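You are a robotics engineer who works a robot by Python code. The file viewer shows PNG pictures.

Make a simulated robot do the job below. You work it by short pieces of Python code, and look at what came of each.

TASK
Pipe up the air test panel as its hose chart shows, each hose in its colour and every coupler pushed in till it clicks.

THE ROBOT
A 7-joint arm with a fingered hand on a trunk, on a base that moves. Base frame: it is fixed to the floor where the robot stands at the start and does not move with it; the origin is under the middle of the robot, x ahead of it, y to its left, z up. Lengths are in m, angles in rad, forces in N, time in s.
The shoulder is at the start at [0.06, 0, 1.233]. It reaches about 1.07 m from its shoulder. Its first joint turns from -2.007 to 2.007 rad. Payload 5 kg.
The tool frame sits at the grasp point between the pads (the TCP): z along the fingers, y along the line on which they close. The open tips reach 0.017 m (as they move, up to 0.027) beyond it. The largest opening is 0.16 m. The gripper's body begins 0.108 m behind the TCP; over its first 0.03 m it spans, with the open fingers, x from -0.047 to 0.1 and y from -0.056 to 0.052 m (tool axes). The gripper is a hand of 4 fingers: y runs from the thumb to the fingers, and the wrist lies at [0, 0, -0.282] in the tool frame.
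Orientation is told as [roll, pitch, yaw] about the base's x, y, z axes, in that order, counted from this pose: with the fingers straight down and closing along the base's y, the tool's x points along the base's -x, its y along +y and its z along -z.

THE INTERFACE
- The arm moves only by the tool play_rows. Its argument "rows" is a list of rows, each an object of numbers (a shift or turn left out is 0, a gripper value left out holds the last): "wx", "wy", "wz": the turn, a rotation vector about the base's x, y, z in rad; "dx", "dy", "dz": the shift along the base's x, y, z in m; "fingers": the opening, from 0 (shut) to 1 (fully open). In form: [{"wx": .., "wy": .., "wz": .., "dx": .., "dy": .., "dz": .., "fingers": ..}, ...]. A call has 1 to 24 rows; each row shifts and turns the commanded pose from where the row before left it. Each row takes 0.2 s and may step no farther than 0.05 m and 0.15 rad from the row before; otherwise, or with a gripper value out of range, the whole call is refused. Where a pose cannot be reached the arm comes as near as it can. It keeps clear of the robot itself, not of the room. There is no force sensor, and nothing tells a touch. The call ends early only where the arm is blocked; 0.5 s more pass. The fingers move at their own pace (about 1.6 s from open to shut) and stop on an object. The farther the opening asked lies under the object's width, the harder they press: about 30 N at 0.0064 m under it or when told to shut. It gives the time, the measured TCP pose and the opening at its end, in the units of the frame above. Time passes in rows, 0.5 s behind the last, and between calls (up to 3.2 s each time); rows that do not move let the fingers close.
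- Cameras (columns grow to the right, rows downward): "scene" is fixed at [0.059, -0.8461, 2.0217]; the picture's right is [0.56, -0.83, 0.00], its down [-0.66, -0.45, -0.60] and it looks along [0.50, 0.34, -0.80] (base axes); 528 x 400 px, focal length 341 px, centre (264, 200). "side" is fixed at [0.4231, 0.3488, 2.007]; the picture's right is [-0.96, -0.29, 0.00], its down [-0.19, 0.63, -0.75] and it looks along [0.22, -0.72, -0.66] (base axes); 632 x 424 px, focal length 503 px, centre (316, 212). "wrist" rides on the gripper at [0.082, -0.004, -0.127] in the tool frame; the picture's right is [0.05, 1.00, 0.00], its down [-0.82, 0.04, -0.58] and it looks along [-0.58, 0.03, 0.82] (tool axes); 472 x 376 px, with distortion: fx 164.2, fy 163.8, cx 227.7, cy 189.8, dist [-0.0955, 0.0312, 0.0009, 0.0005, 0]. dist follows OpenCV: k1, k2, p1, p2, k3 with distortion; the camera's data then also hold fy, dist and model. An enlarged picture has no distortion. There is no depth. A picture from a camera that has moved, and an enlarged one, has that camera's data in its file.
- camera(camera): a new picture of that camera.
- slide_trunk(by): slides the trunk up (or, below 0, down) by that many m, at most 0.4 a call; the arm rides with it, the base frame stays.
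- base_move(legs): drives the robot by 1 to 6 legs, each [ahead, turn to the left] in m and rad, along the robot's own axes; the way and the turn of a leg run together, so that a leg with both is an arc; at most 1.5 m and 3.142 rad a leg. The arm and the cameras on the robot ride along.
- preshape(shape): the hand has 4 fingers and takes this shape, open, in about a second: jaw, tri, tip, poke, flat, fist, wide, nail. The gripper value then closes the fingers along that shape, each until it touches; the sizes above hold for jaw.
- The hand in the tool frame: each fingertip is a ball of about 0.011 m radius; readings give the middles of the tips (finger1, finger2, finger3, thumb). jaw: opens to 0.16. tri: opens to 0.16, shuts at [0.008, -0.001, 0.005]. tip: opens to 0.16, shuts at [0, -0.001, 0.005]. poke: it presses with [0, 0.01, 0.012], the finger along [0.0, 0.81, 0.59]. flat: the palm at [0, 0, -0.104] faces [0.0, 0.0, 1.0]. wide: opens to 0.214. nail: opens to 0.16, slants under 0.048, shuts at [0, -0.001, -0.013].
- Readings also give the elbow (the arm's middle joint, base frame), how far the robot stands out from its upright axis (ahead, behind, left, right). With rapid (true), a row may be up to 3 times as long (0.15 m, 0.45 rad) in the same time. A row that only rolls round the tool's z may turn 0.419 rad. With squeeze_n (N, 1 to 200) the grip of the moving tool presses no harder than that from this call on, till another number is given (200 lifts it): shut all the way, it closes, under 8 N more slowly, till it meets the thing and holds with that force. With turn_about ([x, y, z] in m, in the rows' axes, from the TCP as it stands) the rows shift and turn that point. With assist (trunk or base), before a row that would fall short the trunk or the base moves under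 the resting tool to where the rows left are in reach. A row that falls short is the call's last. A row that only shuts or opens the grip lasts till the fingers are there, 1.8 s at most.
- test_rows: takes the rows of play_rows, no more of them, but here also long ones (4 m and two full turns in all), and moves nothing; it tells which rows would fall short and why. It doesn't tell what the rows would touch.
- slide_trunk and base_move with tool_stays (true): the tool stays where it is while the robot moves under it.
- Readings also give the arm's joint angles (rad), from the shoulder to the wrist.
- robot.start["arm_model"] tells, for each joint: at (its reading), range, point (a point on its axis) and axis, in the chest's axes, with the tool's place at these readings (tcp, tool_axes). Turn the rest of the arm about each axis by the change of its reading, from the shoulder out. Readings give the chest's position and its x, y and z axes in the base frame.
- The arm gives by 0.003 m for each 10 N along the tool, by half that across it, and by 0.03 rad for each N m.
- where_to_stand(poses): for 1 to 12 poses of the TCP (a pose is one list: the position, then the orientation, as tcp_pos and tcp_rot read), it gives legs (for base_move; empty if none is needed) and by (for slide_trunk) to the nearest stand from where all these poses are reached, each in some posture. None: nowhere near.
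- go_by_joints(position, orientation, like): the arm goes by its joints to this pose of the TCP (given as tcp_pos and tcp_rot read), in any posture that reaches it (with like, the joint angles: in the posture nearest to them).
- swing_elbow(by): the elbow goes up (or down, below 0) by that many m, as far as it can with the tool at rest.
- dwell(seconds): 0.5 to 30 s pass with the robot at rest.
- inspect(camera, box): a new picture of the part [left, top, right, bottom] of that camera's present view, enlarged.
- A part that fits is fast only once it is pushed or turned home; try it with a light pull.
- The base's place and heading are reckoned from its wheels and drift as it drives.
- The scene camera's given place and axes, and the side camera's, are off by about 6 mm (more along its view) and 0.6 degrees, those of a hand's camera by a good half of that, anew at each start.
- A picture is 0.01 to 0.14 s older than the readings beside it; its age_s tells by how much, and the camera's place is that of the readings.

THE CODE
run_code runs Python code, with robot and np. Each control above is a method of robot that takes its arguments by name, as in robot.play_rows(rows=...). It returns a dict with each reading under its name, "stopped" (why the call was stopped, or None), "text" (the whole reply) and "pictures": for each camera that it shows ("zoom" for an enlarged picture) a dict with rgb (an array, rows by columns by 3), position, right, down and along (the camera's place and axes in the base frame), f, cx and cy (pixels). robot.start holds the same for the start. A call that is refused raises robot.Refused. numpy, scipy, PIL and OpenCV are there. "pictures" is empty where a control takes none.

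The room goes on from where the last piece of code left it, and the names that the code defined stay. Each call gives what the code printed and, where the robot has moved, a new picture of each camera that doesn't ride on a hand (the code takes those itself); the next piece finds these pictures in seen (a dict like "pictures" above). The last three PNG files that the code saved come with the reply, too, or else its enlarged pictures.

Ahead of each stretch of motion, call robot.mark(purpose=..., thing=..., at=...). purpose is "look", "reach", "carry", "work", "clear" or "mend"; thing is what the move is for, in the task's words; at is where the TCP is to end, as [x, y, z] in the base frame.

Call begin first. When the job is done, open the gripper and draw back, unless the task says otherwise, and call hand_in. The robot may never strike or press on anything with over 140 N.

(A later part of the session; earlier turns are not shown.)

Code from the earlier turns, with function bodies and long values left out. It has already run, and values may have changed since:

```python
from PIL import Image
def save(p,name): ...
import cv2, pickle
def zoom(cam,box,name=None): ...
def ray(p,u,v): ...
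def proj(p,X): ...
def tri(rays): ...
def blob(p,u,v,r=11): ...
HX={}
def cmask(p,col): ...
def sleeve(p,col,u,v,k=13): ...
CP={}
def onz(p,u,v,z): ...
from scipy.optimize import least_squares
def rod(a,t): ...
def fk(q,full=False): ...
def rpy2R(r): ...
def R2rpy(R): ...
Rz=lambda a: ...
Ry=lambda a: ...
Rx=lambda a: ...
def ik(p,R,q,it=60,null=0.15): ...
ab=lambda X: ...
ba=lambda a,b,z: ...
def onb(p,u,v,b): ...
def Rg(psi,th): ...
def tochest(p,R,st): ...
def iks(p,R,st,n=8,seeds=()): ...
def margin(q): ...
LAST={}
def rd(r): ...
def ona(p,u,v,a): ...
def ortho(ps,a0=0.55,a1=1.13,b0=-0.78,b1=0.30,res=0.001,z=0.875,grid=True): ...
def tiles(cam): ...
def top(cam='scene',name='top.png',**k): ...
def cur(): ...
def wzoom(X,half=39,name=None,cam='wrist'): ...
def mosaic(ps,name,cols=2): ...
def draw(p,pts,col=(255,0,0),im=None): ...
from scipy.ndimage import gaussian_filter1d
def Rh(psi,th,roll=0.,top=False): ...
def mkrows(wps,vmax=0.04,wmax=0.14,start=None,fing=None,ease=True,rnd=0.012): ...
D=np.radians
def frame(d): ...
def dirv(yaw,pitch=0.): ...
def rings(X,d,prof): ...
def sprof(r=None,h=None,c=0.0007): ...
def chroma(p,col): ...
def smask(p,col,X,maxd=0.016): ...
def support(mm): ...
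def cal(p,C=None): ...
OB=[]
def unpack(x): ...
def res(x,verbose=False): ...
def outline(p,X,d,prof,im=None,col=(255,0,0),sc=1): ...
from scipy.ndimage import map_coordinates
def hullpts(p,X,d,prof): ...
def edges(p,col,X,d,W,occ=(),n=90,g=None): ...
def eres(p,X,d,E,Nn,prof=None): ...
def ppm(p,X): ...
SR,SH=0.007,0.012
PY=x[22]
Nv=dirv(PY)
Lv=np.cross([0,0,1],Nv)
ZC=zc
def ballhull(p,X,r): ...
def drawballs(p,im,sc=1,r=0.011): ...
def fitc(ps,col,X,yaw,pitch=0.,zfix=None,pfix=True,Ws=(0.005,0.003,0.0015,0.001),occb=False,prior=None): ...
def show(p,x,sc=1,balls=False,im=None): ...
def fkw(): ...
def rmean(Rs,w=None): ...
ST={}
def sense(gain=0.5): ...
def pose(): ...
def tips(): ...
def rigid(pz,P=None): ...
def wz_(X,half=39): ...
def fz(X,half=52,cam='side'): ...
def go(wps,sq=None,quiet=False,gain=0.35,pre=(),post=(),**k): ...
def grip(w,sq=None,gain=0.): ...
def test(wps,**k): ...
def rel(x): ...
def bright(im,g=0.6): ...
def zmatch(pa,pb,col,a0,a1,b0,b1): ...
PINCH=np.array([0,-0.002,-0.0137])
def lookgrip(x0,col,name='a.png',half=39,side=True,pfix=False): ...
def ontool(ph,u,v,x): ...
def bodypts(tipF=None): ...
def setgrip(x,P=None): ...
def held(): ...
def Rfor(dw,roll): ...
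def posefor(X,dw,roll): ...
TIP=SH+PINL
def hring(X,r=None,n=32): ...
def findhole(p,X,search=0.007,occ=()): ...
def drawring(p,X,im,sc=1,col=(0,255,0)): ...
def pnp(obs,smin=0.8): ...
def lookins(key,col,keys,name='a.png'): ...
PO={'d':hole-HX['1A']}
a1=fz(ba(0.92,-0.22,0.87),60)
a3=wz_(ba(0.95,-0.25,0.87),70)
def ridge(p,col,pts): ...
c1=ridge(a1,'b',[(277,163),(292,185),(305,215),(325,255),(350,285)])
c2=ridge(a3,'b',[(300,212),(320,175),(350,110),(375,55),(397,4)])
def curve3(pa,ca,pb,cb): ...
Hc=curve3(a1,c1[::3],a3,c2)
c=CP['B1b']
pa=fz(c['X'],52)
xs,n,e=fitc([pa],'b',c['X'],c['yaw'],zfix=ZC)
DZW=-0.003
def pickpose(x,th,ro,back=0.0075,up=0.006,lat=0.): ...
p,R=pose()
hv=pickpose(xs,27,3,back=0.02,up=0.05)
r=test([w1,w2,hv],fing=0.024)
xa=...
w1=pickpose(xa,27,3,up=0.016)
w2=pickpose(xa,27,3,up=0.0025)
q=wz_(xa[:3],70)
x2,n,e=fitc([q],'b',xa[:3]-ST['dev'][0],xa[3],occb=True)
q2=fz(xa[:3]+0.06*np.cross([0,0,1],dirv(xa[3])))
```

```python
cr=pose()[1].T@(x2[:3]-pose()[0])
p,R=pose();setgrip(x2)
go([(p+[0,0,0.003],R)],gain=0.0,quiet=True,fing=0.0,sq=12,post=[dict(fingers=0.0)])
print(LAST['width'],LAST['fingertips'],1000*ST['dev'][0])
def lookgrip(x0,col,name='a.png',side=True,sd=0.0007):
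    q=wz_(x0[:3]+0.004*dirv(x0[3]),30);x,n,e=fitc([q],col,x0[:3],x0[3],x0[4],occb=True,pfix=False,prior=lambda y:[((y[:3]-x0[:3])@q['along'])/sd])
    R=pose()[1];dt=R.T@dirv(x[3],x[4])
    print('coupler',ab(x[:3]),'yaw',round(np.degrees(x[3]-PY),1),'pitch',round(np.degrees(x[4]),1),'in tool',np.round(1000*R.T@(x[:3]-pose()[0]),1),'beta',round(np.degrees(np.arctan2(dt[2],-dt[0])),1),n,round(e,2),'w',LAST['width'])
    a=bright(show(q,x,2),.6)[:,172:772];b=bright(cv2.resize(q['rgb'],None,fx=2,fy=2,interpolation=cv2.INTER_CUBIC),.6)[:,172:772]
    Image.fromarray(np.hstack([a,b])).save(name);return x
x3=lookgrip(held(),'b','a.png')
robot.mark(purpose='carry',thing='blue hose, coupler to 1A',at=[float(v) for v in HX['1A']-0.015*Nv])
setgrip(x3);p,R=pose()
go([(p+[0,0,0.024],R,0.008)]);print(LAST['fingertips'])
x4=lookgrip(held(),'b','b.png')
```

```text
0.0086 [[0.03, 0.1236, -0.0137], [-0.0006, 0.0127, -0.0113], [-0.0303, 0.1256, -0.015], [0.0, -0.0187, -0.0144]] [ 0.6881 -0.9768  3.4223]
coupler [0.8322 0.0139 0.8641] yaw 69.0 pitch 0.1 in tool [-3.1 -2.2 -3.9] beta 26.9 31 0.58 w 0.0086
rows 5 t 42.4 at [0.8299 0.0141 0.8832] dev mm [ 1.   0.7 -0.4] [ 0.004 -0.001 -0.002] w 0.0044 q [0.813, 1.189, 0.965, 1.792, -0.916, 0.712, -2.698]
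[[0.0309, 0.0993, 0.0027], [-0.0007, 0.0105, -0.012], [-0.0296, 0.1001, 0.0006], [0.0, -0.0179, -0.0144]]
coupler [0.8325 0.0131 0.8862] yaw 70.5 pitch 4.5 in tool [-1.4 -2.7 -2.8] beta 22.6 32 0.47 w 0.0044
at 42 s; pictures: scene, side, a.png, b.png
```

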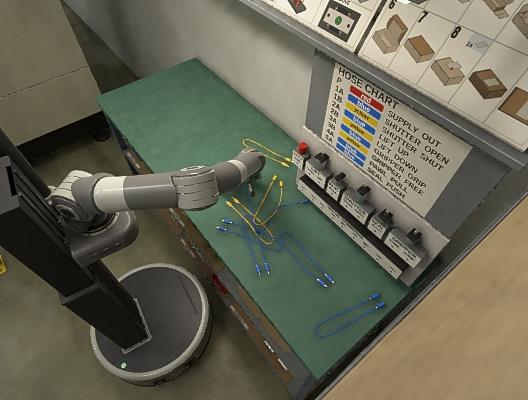

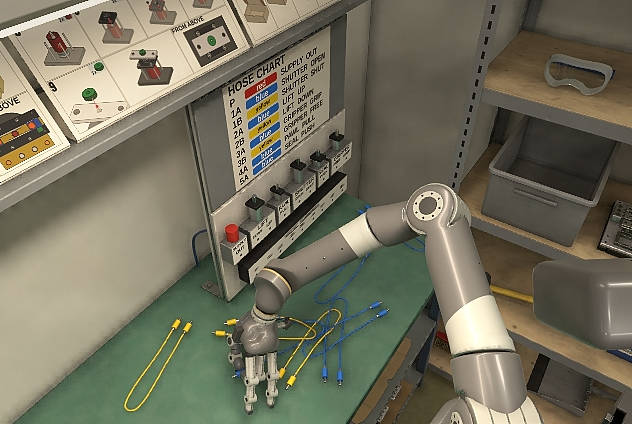

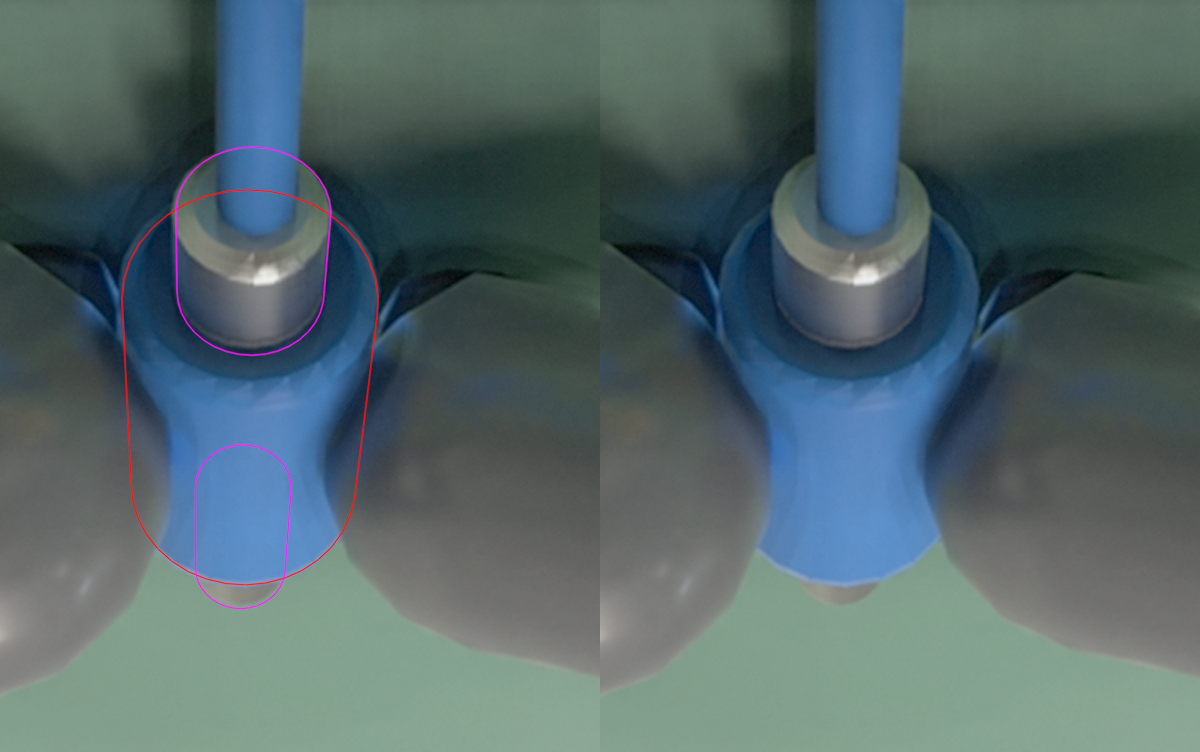

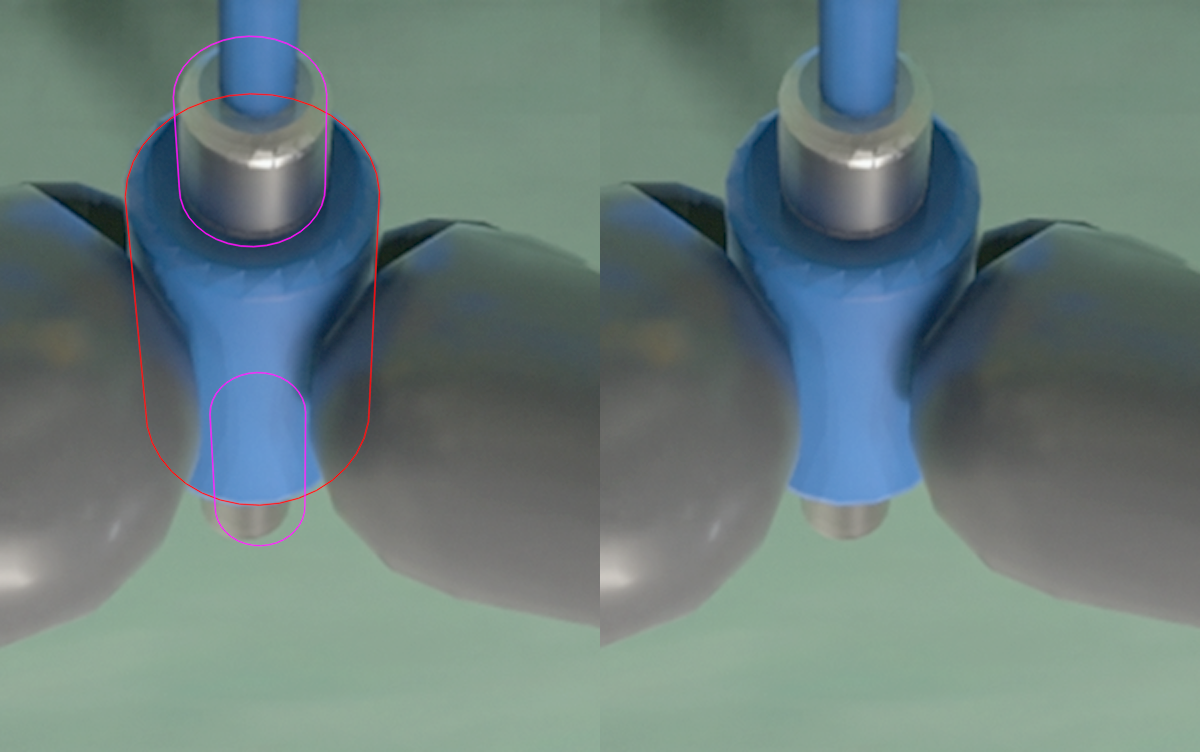

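```python
DIM=dict(pr=0.003,pl=0.012,pc=0.0005,tr=0.0041,tl=0.008,tc=0.0007)
def pprof(D_=None):
    m=D_ or DIM;return [(SH,m['pr']),(SH+m['pl']-m['pc'],m['pr']),(SH+m['pl'],m['pr']-m['pc'])]
def tprof(D_=None):
    m=D_ or DIM;return [(-SH,m['tr']),(-SH-m['tl']+m['tc'],m['tr']),(-SH-m['tl'],m['tr']-m['tc'])]
def inside(h,a,m=0): return cv2.pointPolygonTest(h.astype(np.float32),(float(a[0]),float(a[1])),True)>-m
def gedges(p,X,d,prof,W,occ,n=60,thr=0.012):
    if 'lg' not in p: p['lg']=cv2.GaussianBlur(np.log(np.asarray(p['rgb']).astype(np.float32)+20),(0,0),0.9)
    g=p['lg'];h=hullpts(p,X,d,prof);seg=np.roll(h,-1,0)-h;L=np.linalg.norm(seg,axis=1);cs=np.r_[0,np.cumsum(L)]
    s=(np.arange(n)+.5)/n*cs[-1];i=np.searchsorted(cs,s)-1;P=h[i]+seg[i]*((s-cs[i])/L[i])[:,None]
    Nn=np.c_[seg[i,1],-seg[i,0]]/L[i][:,None];Nn*=np.sign(((P-h.mean(0))*Nn).sum(1))[:,None];t=np.arange(-W,W+.01,.5);E=[];NN=[];Hh,Ww=g.shape[:2]
    for a,b in zip(P,Nn):
        if any(inside(o,a,2.5) for o in occ): continue
        xy=a+t[:,None]*b
        if xy.min()<1 or xy[:,0].max()>Ww-1 or xy[:,1].max()>Hh-1: continue
        val=np.array([map_coordinates(g[...,k],[xy[:,1]-.5,xy[:,0]-.5],order=1) for k in range(3)]);gr=np.gradient(val,axis=1);m=gr.mean(0);gr=np.sqrt(m**2+6*((gr-m)**2).sum(0))
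        ok=np.array([not any(inside(o,z,2.0) for o in occ) for z in xy[::2]]).repeat(2)[:len(t)];gw=gr*ok*np.exp(-0.5*(t/W)**2);j=np.argmax(gw)
        if j<1 or j>len(t)-2 or gr[j]<thr or gr[j]<max(gr[j-1],gr[j+1])*0.97: continue
        E.append(a+t[j]*b);NN.append(b)
    return np.array(E).reshape(-1,2),np.array(NN).reshape(-1,2)
def allE(p,col,x,Wm,occb,pin=True):
    X,d=x[:3],dirv(x[3],x[4]);W=max(3,Wm*ppm(p,X));T=tips()
    oc=[ballhull(p,t,r) for t,r in((T[1],0.0112),(T[3],0.0128)) if np.linalg.norm(t-p['position'])<np.linalg.norm(X-p['position'])+0.012] if occb else []
    out=[('s',)+edges(p,col,X,d,W,occ=oc)];v=X-p['position'];sl=hullpts(p,X,d,sprof());behind=v@d>0
    hose=hullpts(p,X,d,[(-SH-0.008,0.0028),(-SH-0.022,0.0045)])
    if pin: out.append(('p',)+gedges(p,X,d,pprof(),min(W,9),oc+([sl] if behind else [hullpts(p,X,d,[(SH,0.0036),(SH+0.0005,0.0036)])]),n=80))
    out.append(('t',)+gedges(p,X,d,tprof(),min(W,6),[hose]+([hullpts(p,X,d,[(-SH,0.0038),(-SH+0.003,0.0046)])] if behind else [sl]),n=50))
    return out
def fit2(ps,col,x0,occb=False,prior=None,Ws=(0.002,0.0012,0.0008),pin=True):
    x=np.array(x0,float)
    for Wm in Ws:
        ob=[(p,allE(p,col,x,Wm,occb,pin)) for p in ps];xs=x.copy();PF={'s':sprof(),'p':pprof(),'t':tprof()};WT={'s':1,'p':1.2,'t':0.6}
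        def f(y):
            d=dirv(y[3],y[4]);o=[WT[k]*(eres(p,y[:3],d,E,Nn,PF[k])+0.2*(k=='s')) for p,es in ob for k,E,Nn in es if len(E)];o.append((y-xs)*np.array([30,30,30,1,1]))
            if prior is not None: o.append(prior(y))
            return np.concatenate(o)
        x=least_squares(f,x,loss='soft_l1',f_scale=0.7,x_scale=[1e-3,1e-3,1e-3,.05,.05]).x
    d=dirv(x[3],x[4]);info={k:(len(E),round(float(np.median(np.abs(eres(p,x[:3],d,E,Nn,PF[k])))),1) if len(E) else None) for p,es in ob[:1] for k,E,Nn in es}
    return x,info
def show(p,x,sc=1,balls=False,im=None):
    d=dirv(x[3],x[4]);im=outline(p,x[:3],d,sprof(),sc=sc,im=im);outline(p,x[:3],d,pprof(),im=im,col=(255,0,255),sc=sc);outline(p,x[:3],d,tprof(),im=im,col=(255,0,255),sc=sc)
    return drawballs(p,im,sc) if balls else im
# dimensions from the earlier close views
cs=[(cal(p),k) for p,k,s in OB if p['cam']=='wrist' and ppm(p,CP[k]['X'])>3.2];print([(k,round(ppm(p,CP[k]['X']),1)) for p,k in cs])
keys=['pr','pl','tr','tl'];xs_=[fitc([p],k[0].lower(),CP[k]['X'],CP[k]['yaw'])[0] for p,k in cs]
for it in range(3):
    ob=[allE(p,k[0].lower(),x,0.0012,False) for (p,k),x in zip(cs,xs_)]
    def f(y):
        m=dict(DIM);m.update(zip(keys,y[:4]));o=[]
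        for i,((p,k),es) in enumerate(zip(cs,ob)):
            x=y[4+4*i:8+4*i];PF={'s':sprof(),'p':pprof(m),'t':tprof(m)};o+=[eres(p,x[:3],dirv(x[3]),E,Nn,PF[kk])+0.2*(kk=='s') for kk,E,Nn in es if len(E)]
        return np.concatenate(o)
    y=least_squares(f,np.r_[[DIM[k] for k in keys],np.ravel([x[:4] for x in xs_])],loss='soft_l1',f_scale=0.7,x_scale='jac').x
    DIM.update(zip(keys,y[:4]));xs_=[np.r_[y[4+4*i:8+4*i],0] for i in range(len(cs))];print(DIM)
x0=x4;q=wz_(x0[:3]+0.004*dirv(x0[3]),30)
for sd in(0.0005,0.01):
    x,info=fit2([q],'b',x0,True,prior=lambda y:[((y[:3]-x0[:3])@q['along'])/sd]);R=pose()[1];print(np.round(1000*R.T@(x[:3]-pose()[0]),1),np.degrees(x[3]-PY),np.degrees(x[4]),info)
Image.fromarray(bright(show(q,x,2),.6)).save('a.png')
```

```text
[('Y1b', np.float64(1308.1)), ('Y2a', np.float64(1396.6)), ('Y2b', np.float64(1417.2)), ('B1a', np.float64(1533.9)), ('B1b', np.float64(1584.0)), ('Y3a', np.float64(1600.8)), ('Y3b', np.float64(1653.9)), ('B2a', np.float64(1756.4)), ('B2b', np.float64(1830.7)), ('B4a', np.float64(1520.0)), ('B4b', np.float64(1569.6)), ('B5a', np.float64(1402.6)), ('B5b', np.float64(1408.5)), ('B1a', np.float64(4506.6)), ('B1b', np.float64(4525.6)), ('Y2a', np.float64(5407.0)), ('Y3a', np.float64(4446.4)), ('Y3b', np.float64(4856.9)), ('Y1a', np.float64(3228.0)), ('Y1b', np.float64(3468.7))]
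{'pr': np.float64(0.002814684619035055), 'pl': np.float64(0.012011553123181706), 'pc': 0.0005, 'tr': np.float64(0.004014060077633409), 'tl': np.float64(0.008067141287082361), 'tc': 0.0007}
{'pr': np.float64(0.002667177914226697), 'pl': np.float64(0.012080681847665918), 'pc': 0.0005, 'tr': np.float64(0.004018013590570155), 'tl': np.float64(0.00799595328694132), 'tc': 0.0007}
{'pr': np.float64(0.0024805729131308673), 'pl': np.float64(0.01223029352905201), 'pc': 0.0005, 'tr': np.float64(0.00402010508505379), 'tl': np.float64(0.008018427387009463), 'tc': 0.0007}
[-1.8 -3.1 -1.8] 68.8510805652601 7.132406315715803 {'s': (28, 0.3), 'p': (24, 0.6), 't': (17, 0.4)}
[-2.  -3.1 -1.6] 68.70995208417101 7.266354256002704 {'s': (28, 0.3), 'p': (25, 0.7), 't': (17, 0.7)}
at 43 s; pictures: a.png
```

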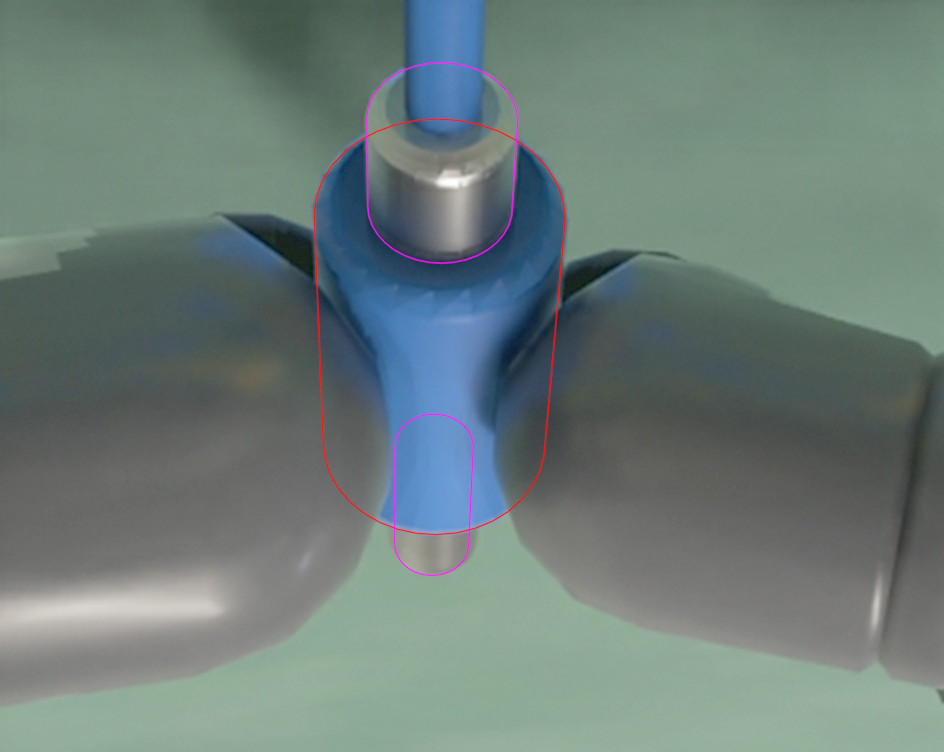

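```python
DIM.update(pr=0.003,pl=0.012,tr=0.004,tl=0.008)
def inhand(col,name='a.png',sd=0.001,extra=None):
    x0=held();q=wz_(x0[:3]+0.005*dirv(x0[3]),30);pr=lambda y:[((y[:3]-x0[:3])@q['along'])/sd]
    x,n,e=fitc([q],col,x0[:3],x0[3],x0[4],occb=True,pfix=False,prior=pr,Ws=(0.004,0.002));x,info=fit2([q],col,x,True,prior=pr)
    p,R=pose();dt=R.T@dirv(x[3],x[4]);cc=R.T@(x[:3]-p);v=cc-PINCH;off=np.linalg.norm((v-dt*(v@dt))[[0,2]])
    print('in hand',np.round(1000*cc,1),'ahead',round(1000*v@dt,1),'offset',round(1000*off,1),'beta',round(np.degrees(np.arctan2(dt[2],-dt[0])),1),'yaw',round(np.degrees(x[3]-PY),1),'pitch',round(np.degrees(x[4]),1),info,'w',LAST['width'])
    setgrip(x);return x,q
def holes(key,keys=None):
    row=[k for k in HX if abs(HX[k][2]-HX[key][2])<0.01 and k!=key and np.linalg.norm(HX[k]-HX[key])<0.19 and k not in FILLED]+([key] if keys=='self' else [])
    obs=[]
    for k in row:
        q=wz_(HX[k]);X,r,s=findhole(q,HX[k]+PO['d']);obs.append((q,k,X,s))
    Tp,n,e=pnp(obs,0.75);hole=Tp(HX[key]);PO['d']=hole-HX[key]
    print('holes',[(k,round(float(s),2)) for _,k,_,s in obs],'err',round(e,2),'off',np.round(1000*ab(PO['d']),1));return hole
FILLED={}
def lookins(key,col,name='a.png',own=False,fixed=True):
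    hole=holes(key,'self' if own else None);x,q=inhand(col);tip=x[:3]+TIP*dirv(x[3],x[4])
    print('tip from hole',np.round(1000*ab(tip-hole),1),'centre',np.round(1000*ab(x[:3]-hole),1))
    a=drawring(q,hole,bright(show(q,x,2),.6),2)[:,222:722];b=bright(cv2.resize(q['rgb'],None,fx=2,fy=2,interpolation=cv2.INTER_CUBIC),.6)[:,222:722]
    o=np.hstack([a,b])
    if fixed:
        s=bright(fz(hole+0.04*Lv+[0,0,0.03],52)['rgb'],.75);sc=bright(fz(hole+0.04*Lv+[0,0,0.03],44,'scene')['rgb'],.75)
        o=np.zeros((824,1632,3),np.uint8);o[:752,:500]=a;o[:752,500:1000]=b;o[:424,1000:]=s;o[424:,1000:1528]=sc
    Image.fromarray(o).save(name);return x,hole,tip
setgrip(x4);x4,q=inhand('b')
hole=HX['1A']+PO['d']
dw=dirv(PY+D(-2),D(4))
def tipto(T,dw,roll): return posefor(T-TIP*dw,dw,roll)
w1=posefor(ba(0.835,-0.03,0.94),dirv(PY+D(58)),D(10));w2=posefor(ba(0.865,-0.21,0.965),dirv(PY+D(10)),D(28));w3=tipto(hole-0.035*Nv,dw,D(33));w4=tipto(hole-0.012*Nv,dw,D(33))
r=test([w1,w2,w3,w4],vmax=0.03)
if 'every row' in r['text']:
    go([w1,w2,w3,w4+(0.012,)],vmax=0.03,sq=6)
    print(LAST['fingertips'])
    x5,hole,tip=lookins('1A','b')
```

```text
in hand [-1.4 -3.1 -2.5] ahead 5.4 offset 9.9 beta 21.5 yaw 68.9 pitch 5.6 {'s': (30, 0.4), 'p': (25, 0.3), 't': (17, 0.9)} w 0.0044
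14 rows: every row is in reach
rows 15 t 46.1 at [ 0.9282 -0.2768  0.9443] dev mm [ 0.3 -1.1 -1.4] [-0.004  0.001  0.003] w 0.0035 q [1.019, 1.306, 0.932, 1.204, -0.501, 1.005, -2.332]
[[0.0301, 0.1066, -0.0022], [0.0003, 0.0116, -0.0108], [-0.0302, 0.1064, -0.0018], [-0.0004, -0.0173, -0.014]]
holes [('P', 0.57), ('1B', 0.98), ('2A', 0.16), ('2B', 0.97)] err 0.06 off [-0.8 -2.5 -1.3]
in hand [-1.9 -2.5 -0.5] ahead 5.5 offset 12.1 beta 16.2 yaw -5.3 pitch 8.2 {'s': (31, 0.4), 'p': (30, 0.3), 't': (18, 0.9)} w 0.0035
tip from hole [-12.1   0.5   0.7] centre [-35.7   2.7  -2.7]
at 46 s; pictures: scene, side, a.png
```

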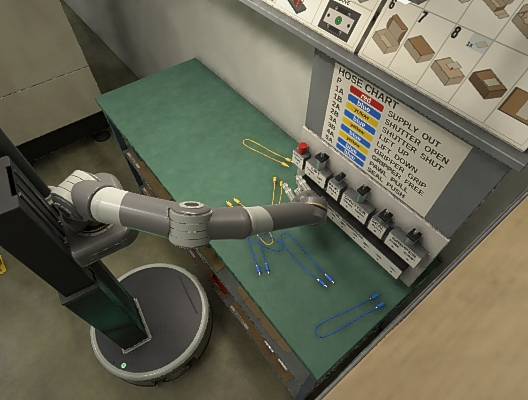

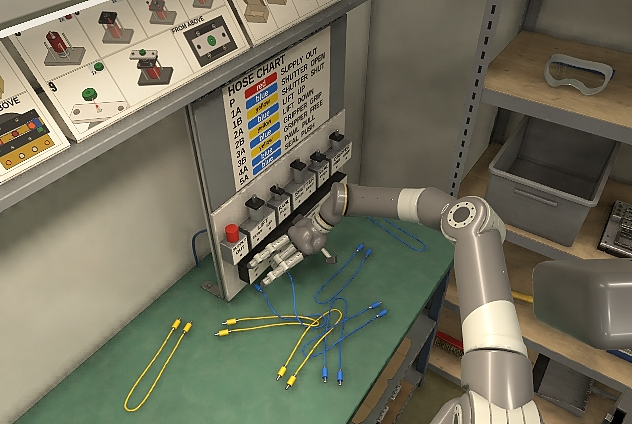

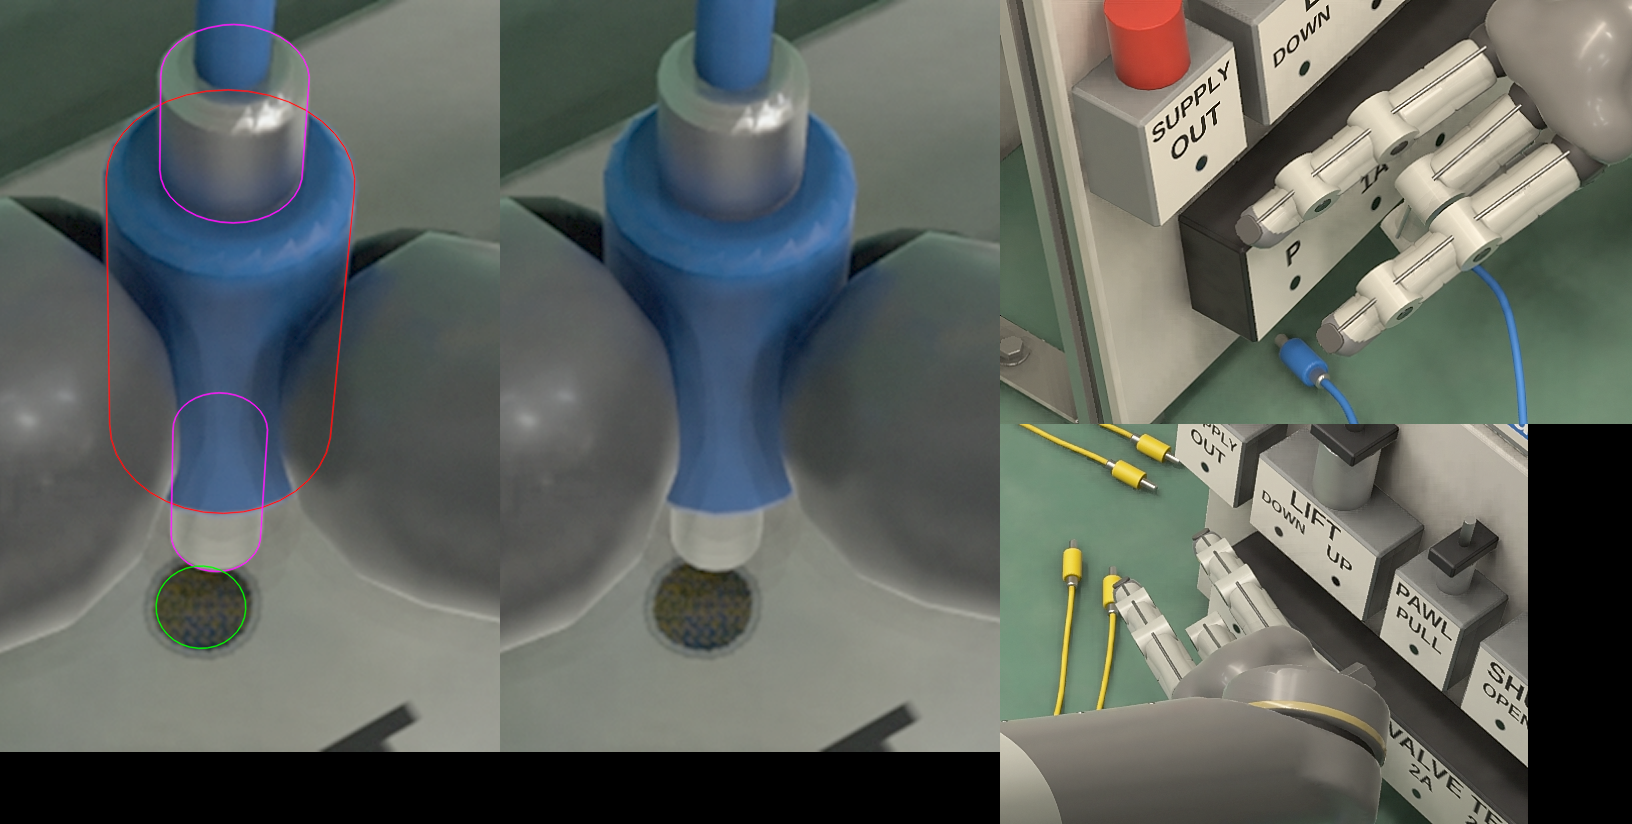

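```python
robot.mark(purpose='work',thing='blue coupler into 1A',at=[float(v) for v in hole-0.015*Nv])
p,R=pose();dl=hole-tip;dlat=dl-Nv*(dl@Nv)
go([(p+dlat+0.008*Nv,R,0.008),(p+dl+0.003*Nv,R,0.0036)],gain=0,ease=False)
try: x6,hole,tip=lookins('1A','b',fixed=False)
except Exception as e: print(e,LAST['width'])
```

```text
rows 3 t 47.1 at [ 0.9432 -0.2773  0.9436] dev mm [-0.5 -0.7 -0.3] [-0.004  0.001 -0.001] w 0.0035 q [0.981, 1.323, 0.929, 1.14, -0.506, 1.033, -2.339]
holes [('P', 0.99), ('1B', 0.93), ('2A', 0.02), ('2B', 0.96)] err 0.45 off [-0.7 -2.1 -1.6]
in hand [-1.7 -2.5 -0.8] ahead 5.3 offset 11.9 beta 16.6 yaw -5.1 pitch 7.8 {'s': (31, 0.4), 'p': (30, 0.4), 't': (20, 0.9)} w 0.0035
tip from hole [ 2.6 -0.4  0.3] centre [-21.1   1.7  -3. ]
at 47 s; pictures: scene, side, a.png
```

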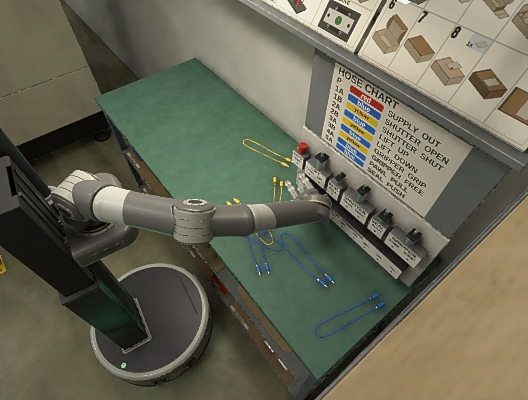

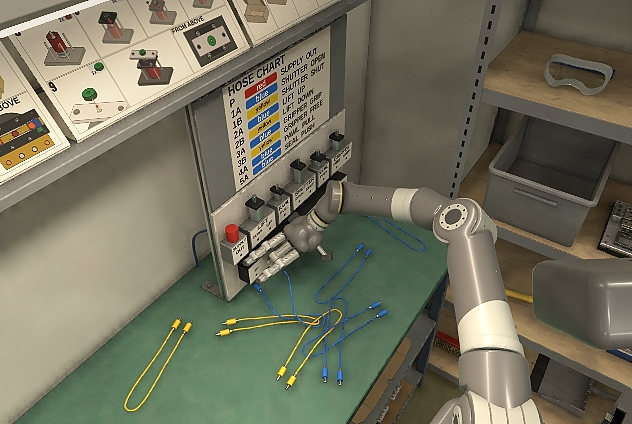

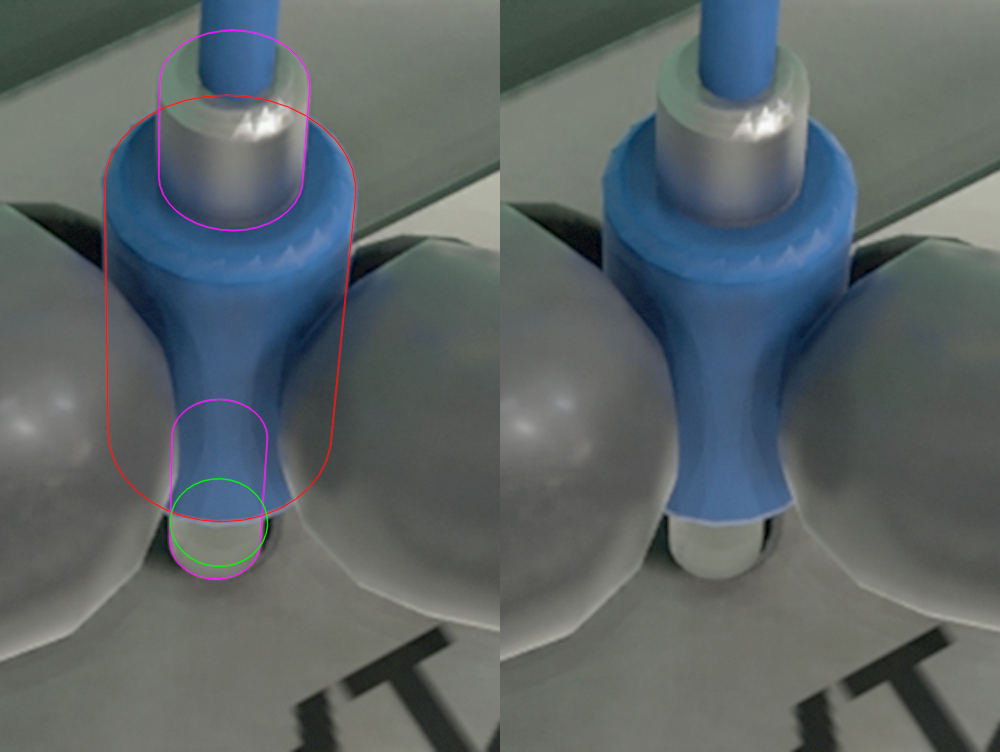

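```python
SR=0.00693
bs=np.array([ab(HX[k])[1] for k in ['P','1A','1B','2A','2B','3A','3B','4A','5A']]);print(np.diff(bs))
bm=ab(HX['1A'])[1];sc=0.45/(bs[0]-bs[-1]);print(sc)
for k in HX:
    a_,b_,z_=ab(HX[k]);HX[k]=ba(a_,bm+(b_-bm)*sc,z_)
x6,hole,tip=lookins('1A','b',fixed=False)
```

```text
[-0.0597 -0.0497 -0.0599 -0.0498 -0.0598 -0.0497 -0.0598 -0.0597]
1.0041332777119416
holes [('P', 0.99), ('1B', 0.93), ('2A', 0.01), ('2B', 0.96)] err 0.64 off [ 0.  -1.9 -1.9]
in hand [-1.1 -2.5 -1.6] ahead 4.6 offset 11.2 beta 16.9 yaw -4.9 pitch 7.6 {'s': (32, 0.5), 'p': (30, 0.4), 't': (20, 0.9)} w 0.0035
tip from hole [ 1.1 -0.8  0.9] centre [-22.6   1.2  -2.3]
at 47 s; pictures: a.png
```

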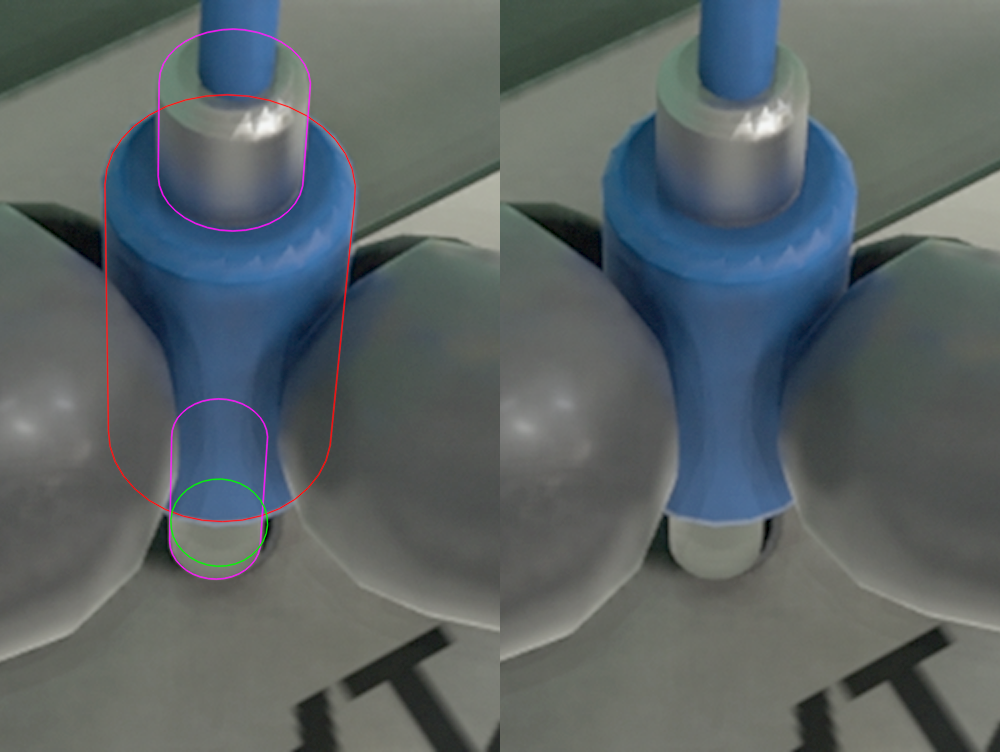

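```python
p,R=pose();dlat=0.001*Lv+np.array([0,0,-0.0013])
go([(p+dlat,R,0.002),(p+dlat+0.0035*Nv,R,0.002)],gain=0,ease=False)
try: x6,hole,tip=lookins('1A','b',fixed=False)
except Exception as e: print(e,LAST['width'])
```

```text
rows 3 t 48.0 at [ 0.9467 -0.2763  0.9423] dev mm [-0.8 -0.7 -0.4] [-0.003  0.001  0.001] w 0.0035 q [0.972, 1.328, 0.927, 1.131, -0.508, 1.035, -2.339]
holes [('P', 0.99), ('1B', 0.97), ('2A', 0.02), ('2B', 0.97)] err 0.23 off [ 1.2 -1.9 -1.8]
in hand [ 0.  -2.5 -3. ] ahead 3.5 offset 10.1 beta 19.4 yaw -3.4 pitch 5.6 {'s': (30, 0.5), 'p': (27, 0.3), 't': (20, 0.4)} w 0.0035
tip from hole [ 1.9  0.4 -0.7] centre [-22.    1.8  -3. ]
at 48 s; pictures: scene, side, a.png
```

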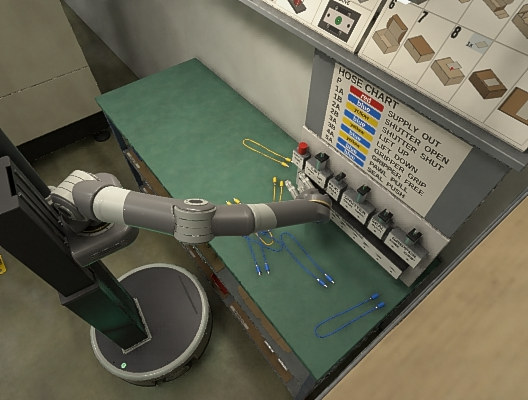

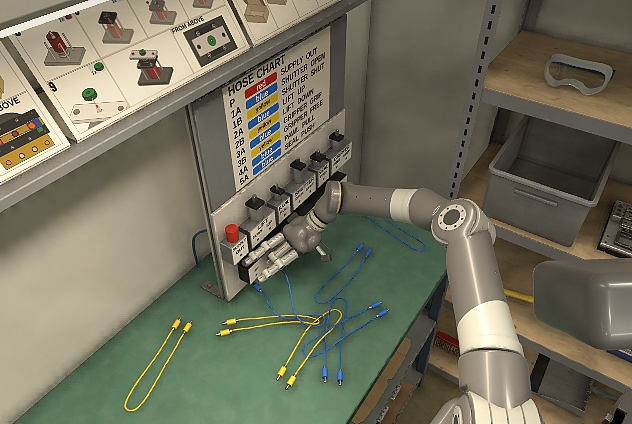

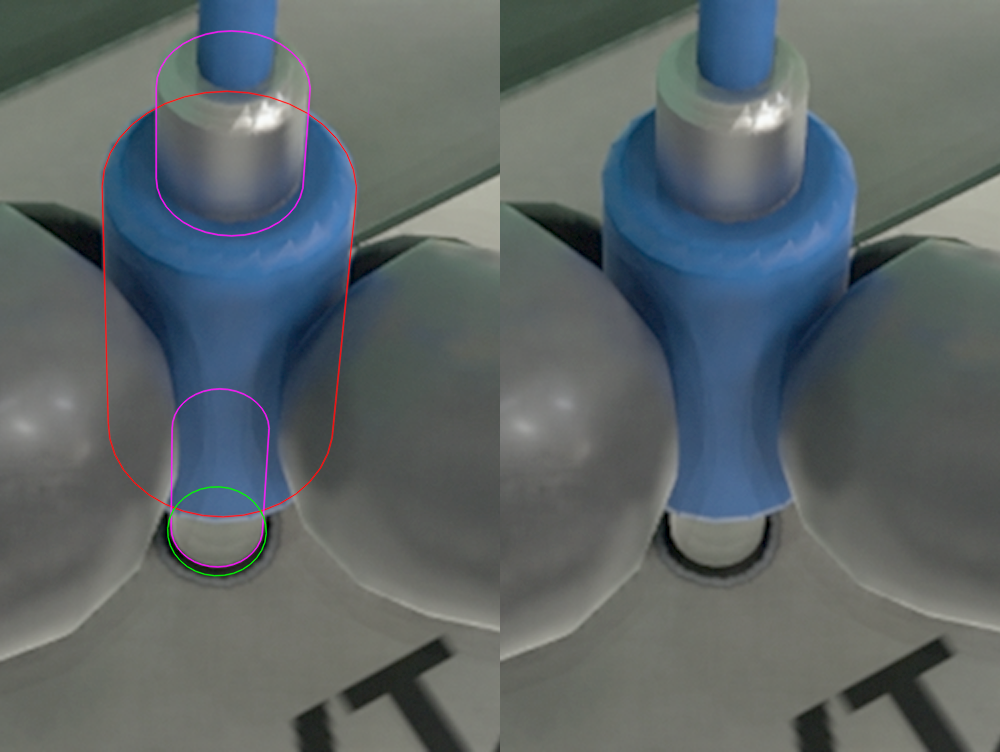

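```python
def inhand(col,name='a.png',sd=0.001,pin=True):
    x0=held();q=wz_(x0[:3]+0.005*dirv(x0[3]),30);pr=lambda y:[((y[:3]-x0[:3])@q['along'])/sd]
    x,n,e=fitc([q],col,x0[:3],x0[3],x0[4],occb=True,pfix=False,prior=pr,Ws=(0.004,0.002));x,info=fit2([q],col,x,True,prior=pr,pin=pin)
    p,R=pose();dt=R.T@dirv(x[3],x[4]);cc=R.T@(x[:3]-p);v=cc-PINCH;off=np.linalg.norm((v-dt*(v@dt))[[0,2]])
    print('in hand',np.round(1000*cc,1),'ahead',round(1000*v@dt,1),'offset',round(1000*off,1),'beta',round(np.degrees(np.arctan2(dt[2],-dt[0])),1),'yaw',round(np.degrees(x[3]-PY),1),'pitch',round(np.degrees(x[4]),1),info,'w',LAST['width'])
    setgrip(x);return x,q
def lookins(key,col,name='a.png',own=False,fixed=True,pin=True):
    hole=holes(key,'self' if own else None);x,q=inhand(col,pin=pin);tip=x[:3]+TIP*dirv(x[3],x[4])
    print('tip from hole',np.round(1000*ab(tip-hole),1),'centre',np.round(1000*ab(x[:3]-hole),1))
    a=drawring(q,hole,bright(show(q,x,2),.6),2)[:,222:722];b=bright(cv2.resize(q['rgb'],None,fx=2,fy=2,interpolation=cv2.INTER_CUBIC),.6)[:,222:722]
    o=np.hstack([a,b])
    if fixed:
        s=bright(fz(hole+0.04*Lv+[0,0,0.03],52)['rgb'],.75);sc=bright(fz(hole+0.04*Lv+[0,0,0.03],44,'scene')['rgb'],.75)
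        o=np.zeros((824,1632,3),np.uint8);o[:752,:500]=a;o[:752,500:1000]=b;o[:424,1000:]=s;o[424:,1000:1528]=sc
    Image.fromarray(o).save(name);return x,hole,tip
p,R=pose()
go([(p+0.004*Nv+np.array([0,0,0.0003]),R,0.002)],gain=0,ease=False)
try: x6,hole,tip=lookins('1A','b',fixed=False,pin=False)
except Exception as e: print(e,LAST['width'])
```

```text
rows 3 t 49.1 at [ 0.9507 -0.2763  0.9426] dev mm [-0.7 -1.2  0.4] [-0.003 -0.     0.002] w 0.0034 q [0.96, 1.333, 0.925, 1.108, -0.51, 1.047, -2.34]
holes [('P', 0.98), ('1B', 0.5), ('2A', 0.07), ('2B', 0.94)] err 0.04 off [ 0.2 -1.6 -2.3]
in hand [ 4.  -2.7 -2.4] ahead -0.8 offset 12.0 beta 15.6 yaw -5.6 pitch 8.7 {'s': (39, 0.3), 't': (17, 0.4)} w 0.0034
tip from hole [ 3.3  0.4 -0.6] centre [-20.3   2.7  -4.3]
at 49 s; pictures: scene, side, a.png
```

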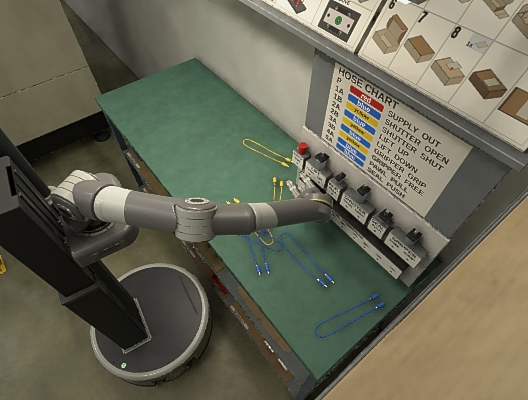

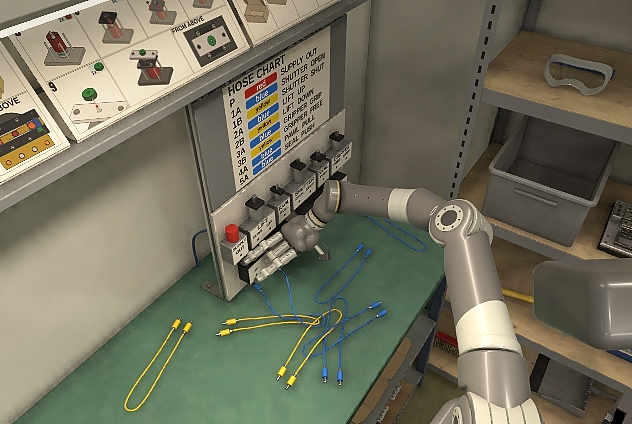

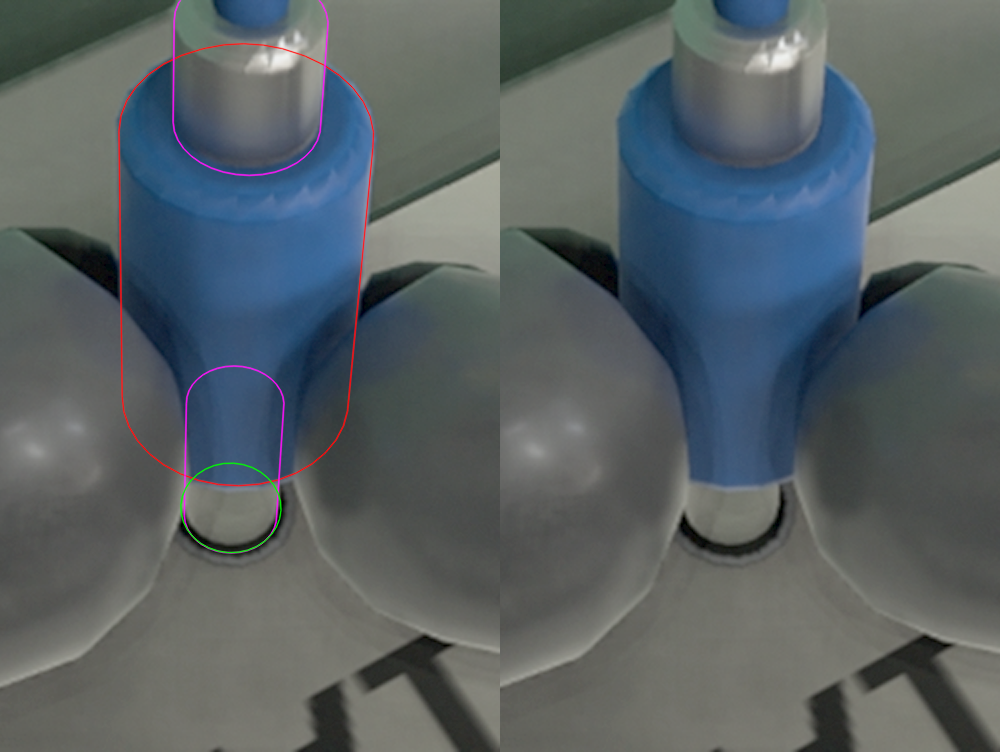

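```python
p,R=pose();dlat=-0.0023*Lv+np.array([0,0,0.0038])
go([(p+dlat+0.0005*Nv,R,0.002),(p+dlat+0.003*Nv,R,0.002)],gain=0,ease=False)
try: x6,hole,tip=lookins('1A','b',fixed=False,pin=False)
except Exception as e: print(e,LAST['width'])
```

```text
rows 4 t 50.5 at [ 0.9537 -0.2786  0.9464] dev mm [-0.9 -1.3 -0.2] [-0.006 -0.003  0.002] w 0.004 q [0.955, 1.335, 0.927, 1.093, -0.511, 1.059, -2.347]
holes [('P', 0.98), ('1B', 0.24), ('2A', 0.09), ('2B', 0.95)] err 0.08 off [ 0.6 -1.7 -1.6]
in hand [ 7.1 -2.6 -2. ] ahead -2.4 offset 13.4 beta 21.2 yaw -2.2 pitch 4.2 {'s': (45, 0.4), 't': (20, 0.5)} w 0.004
tip from hole [ 3.7  0.5 -0.8] centre [-20.2   1.4  -2.5]
at 51 s; pictures: scene, side, a.png
```

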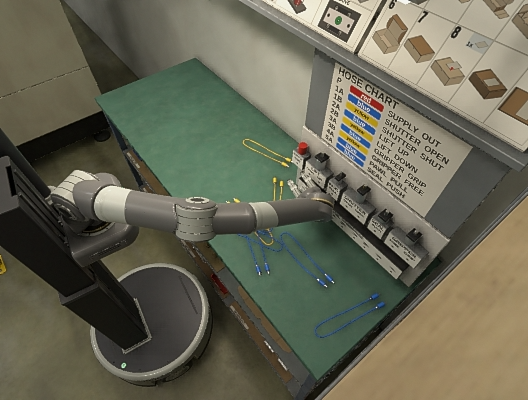

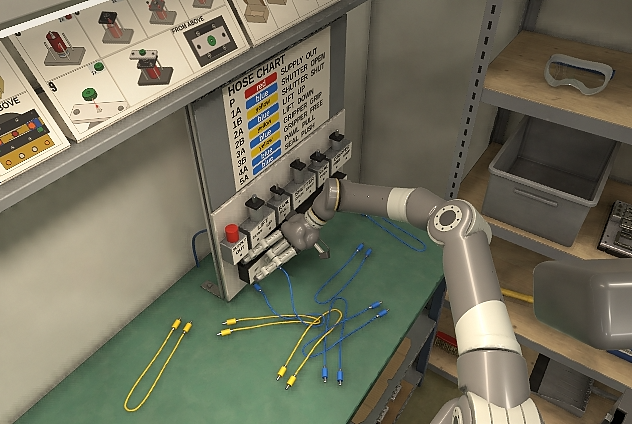

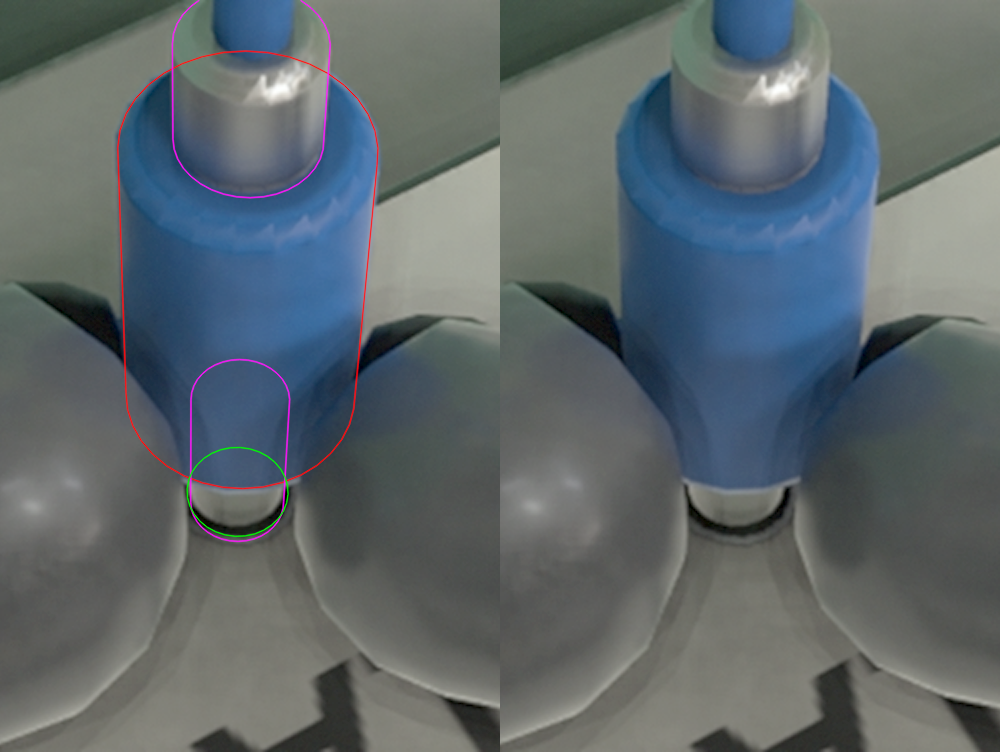

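```python
xh=held()
grip(0.021,sq=30)
q=wz_(xh[:3]+0.003*Nv,39)
try:
    x,n,e=fitc([q],'b',xh[:3],xh[3],xh[4],occb=True,pfix=False);tip=x[:3]+TIP*dirv(x[3],x[4])
    print('tip',np.round(1000*ab(tip-hole),1),'centre',np.round(1000*ab(x[:3]-hole),1),np.degrees(x[3]-PY),np.degrees(x[4]),n,e);im=show(q,x,2)
except Exception as e: print(e);im=cv2.resize(q['rgb'],None,fx=2,fy=2)
Image.fromarray(bright(im,.6)).save('a.png')
```

```text
t 52.3 w 0.0212 [[0.0303, 0.1238, -0.0149], [-0.0003, 0.021, -0.0119], [-0.0299, 0.1266, -0.0155], [-0.0007, -0.024, -0.0129]] dev [-1.5 -3.1 -5.2]
tip [5.3 1.6 4.1] centre [-18.2   4.3   0.3] -6.349562418199499 8.907399566853224 69 0.30248892408471306
at 52 s; pictures: scene, side, a.png
```

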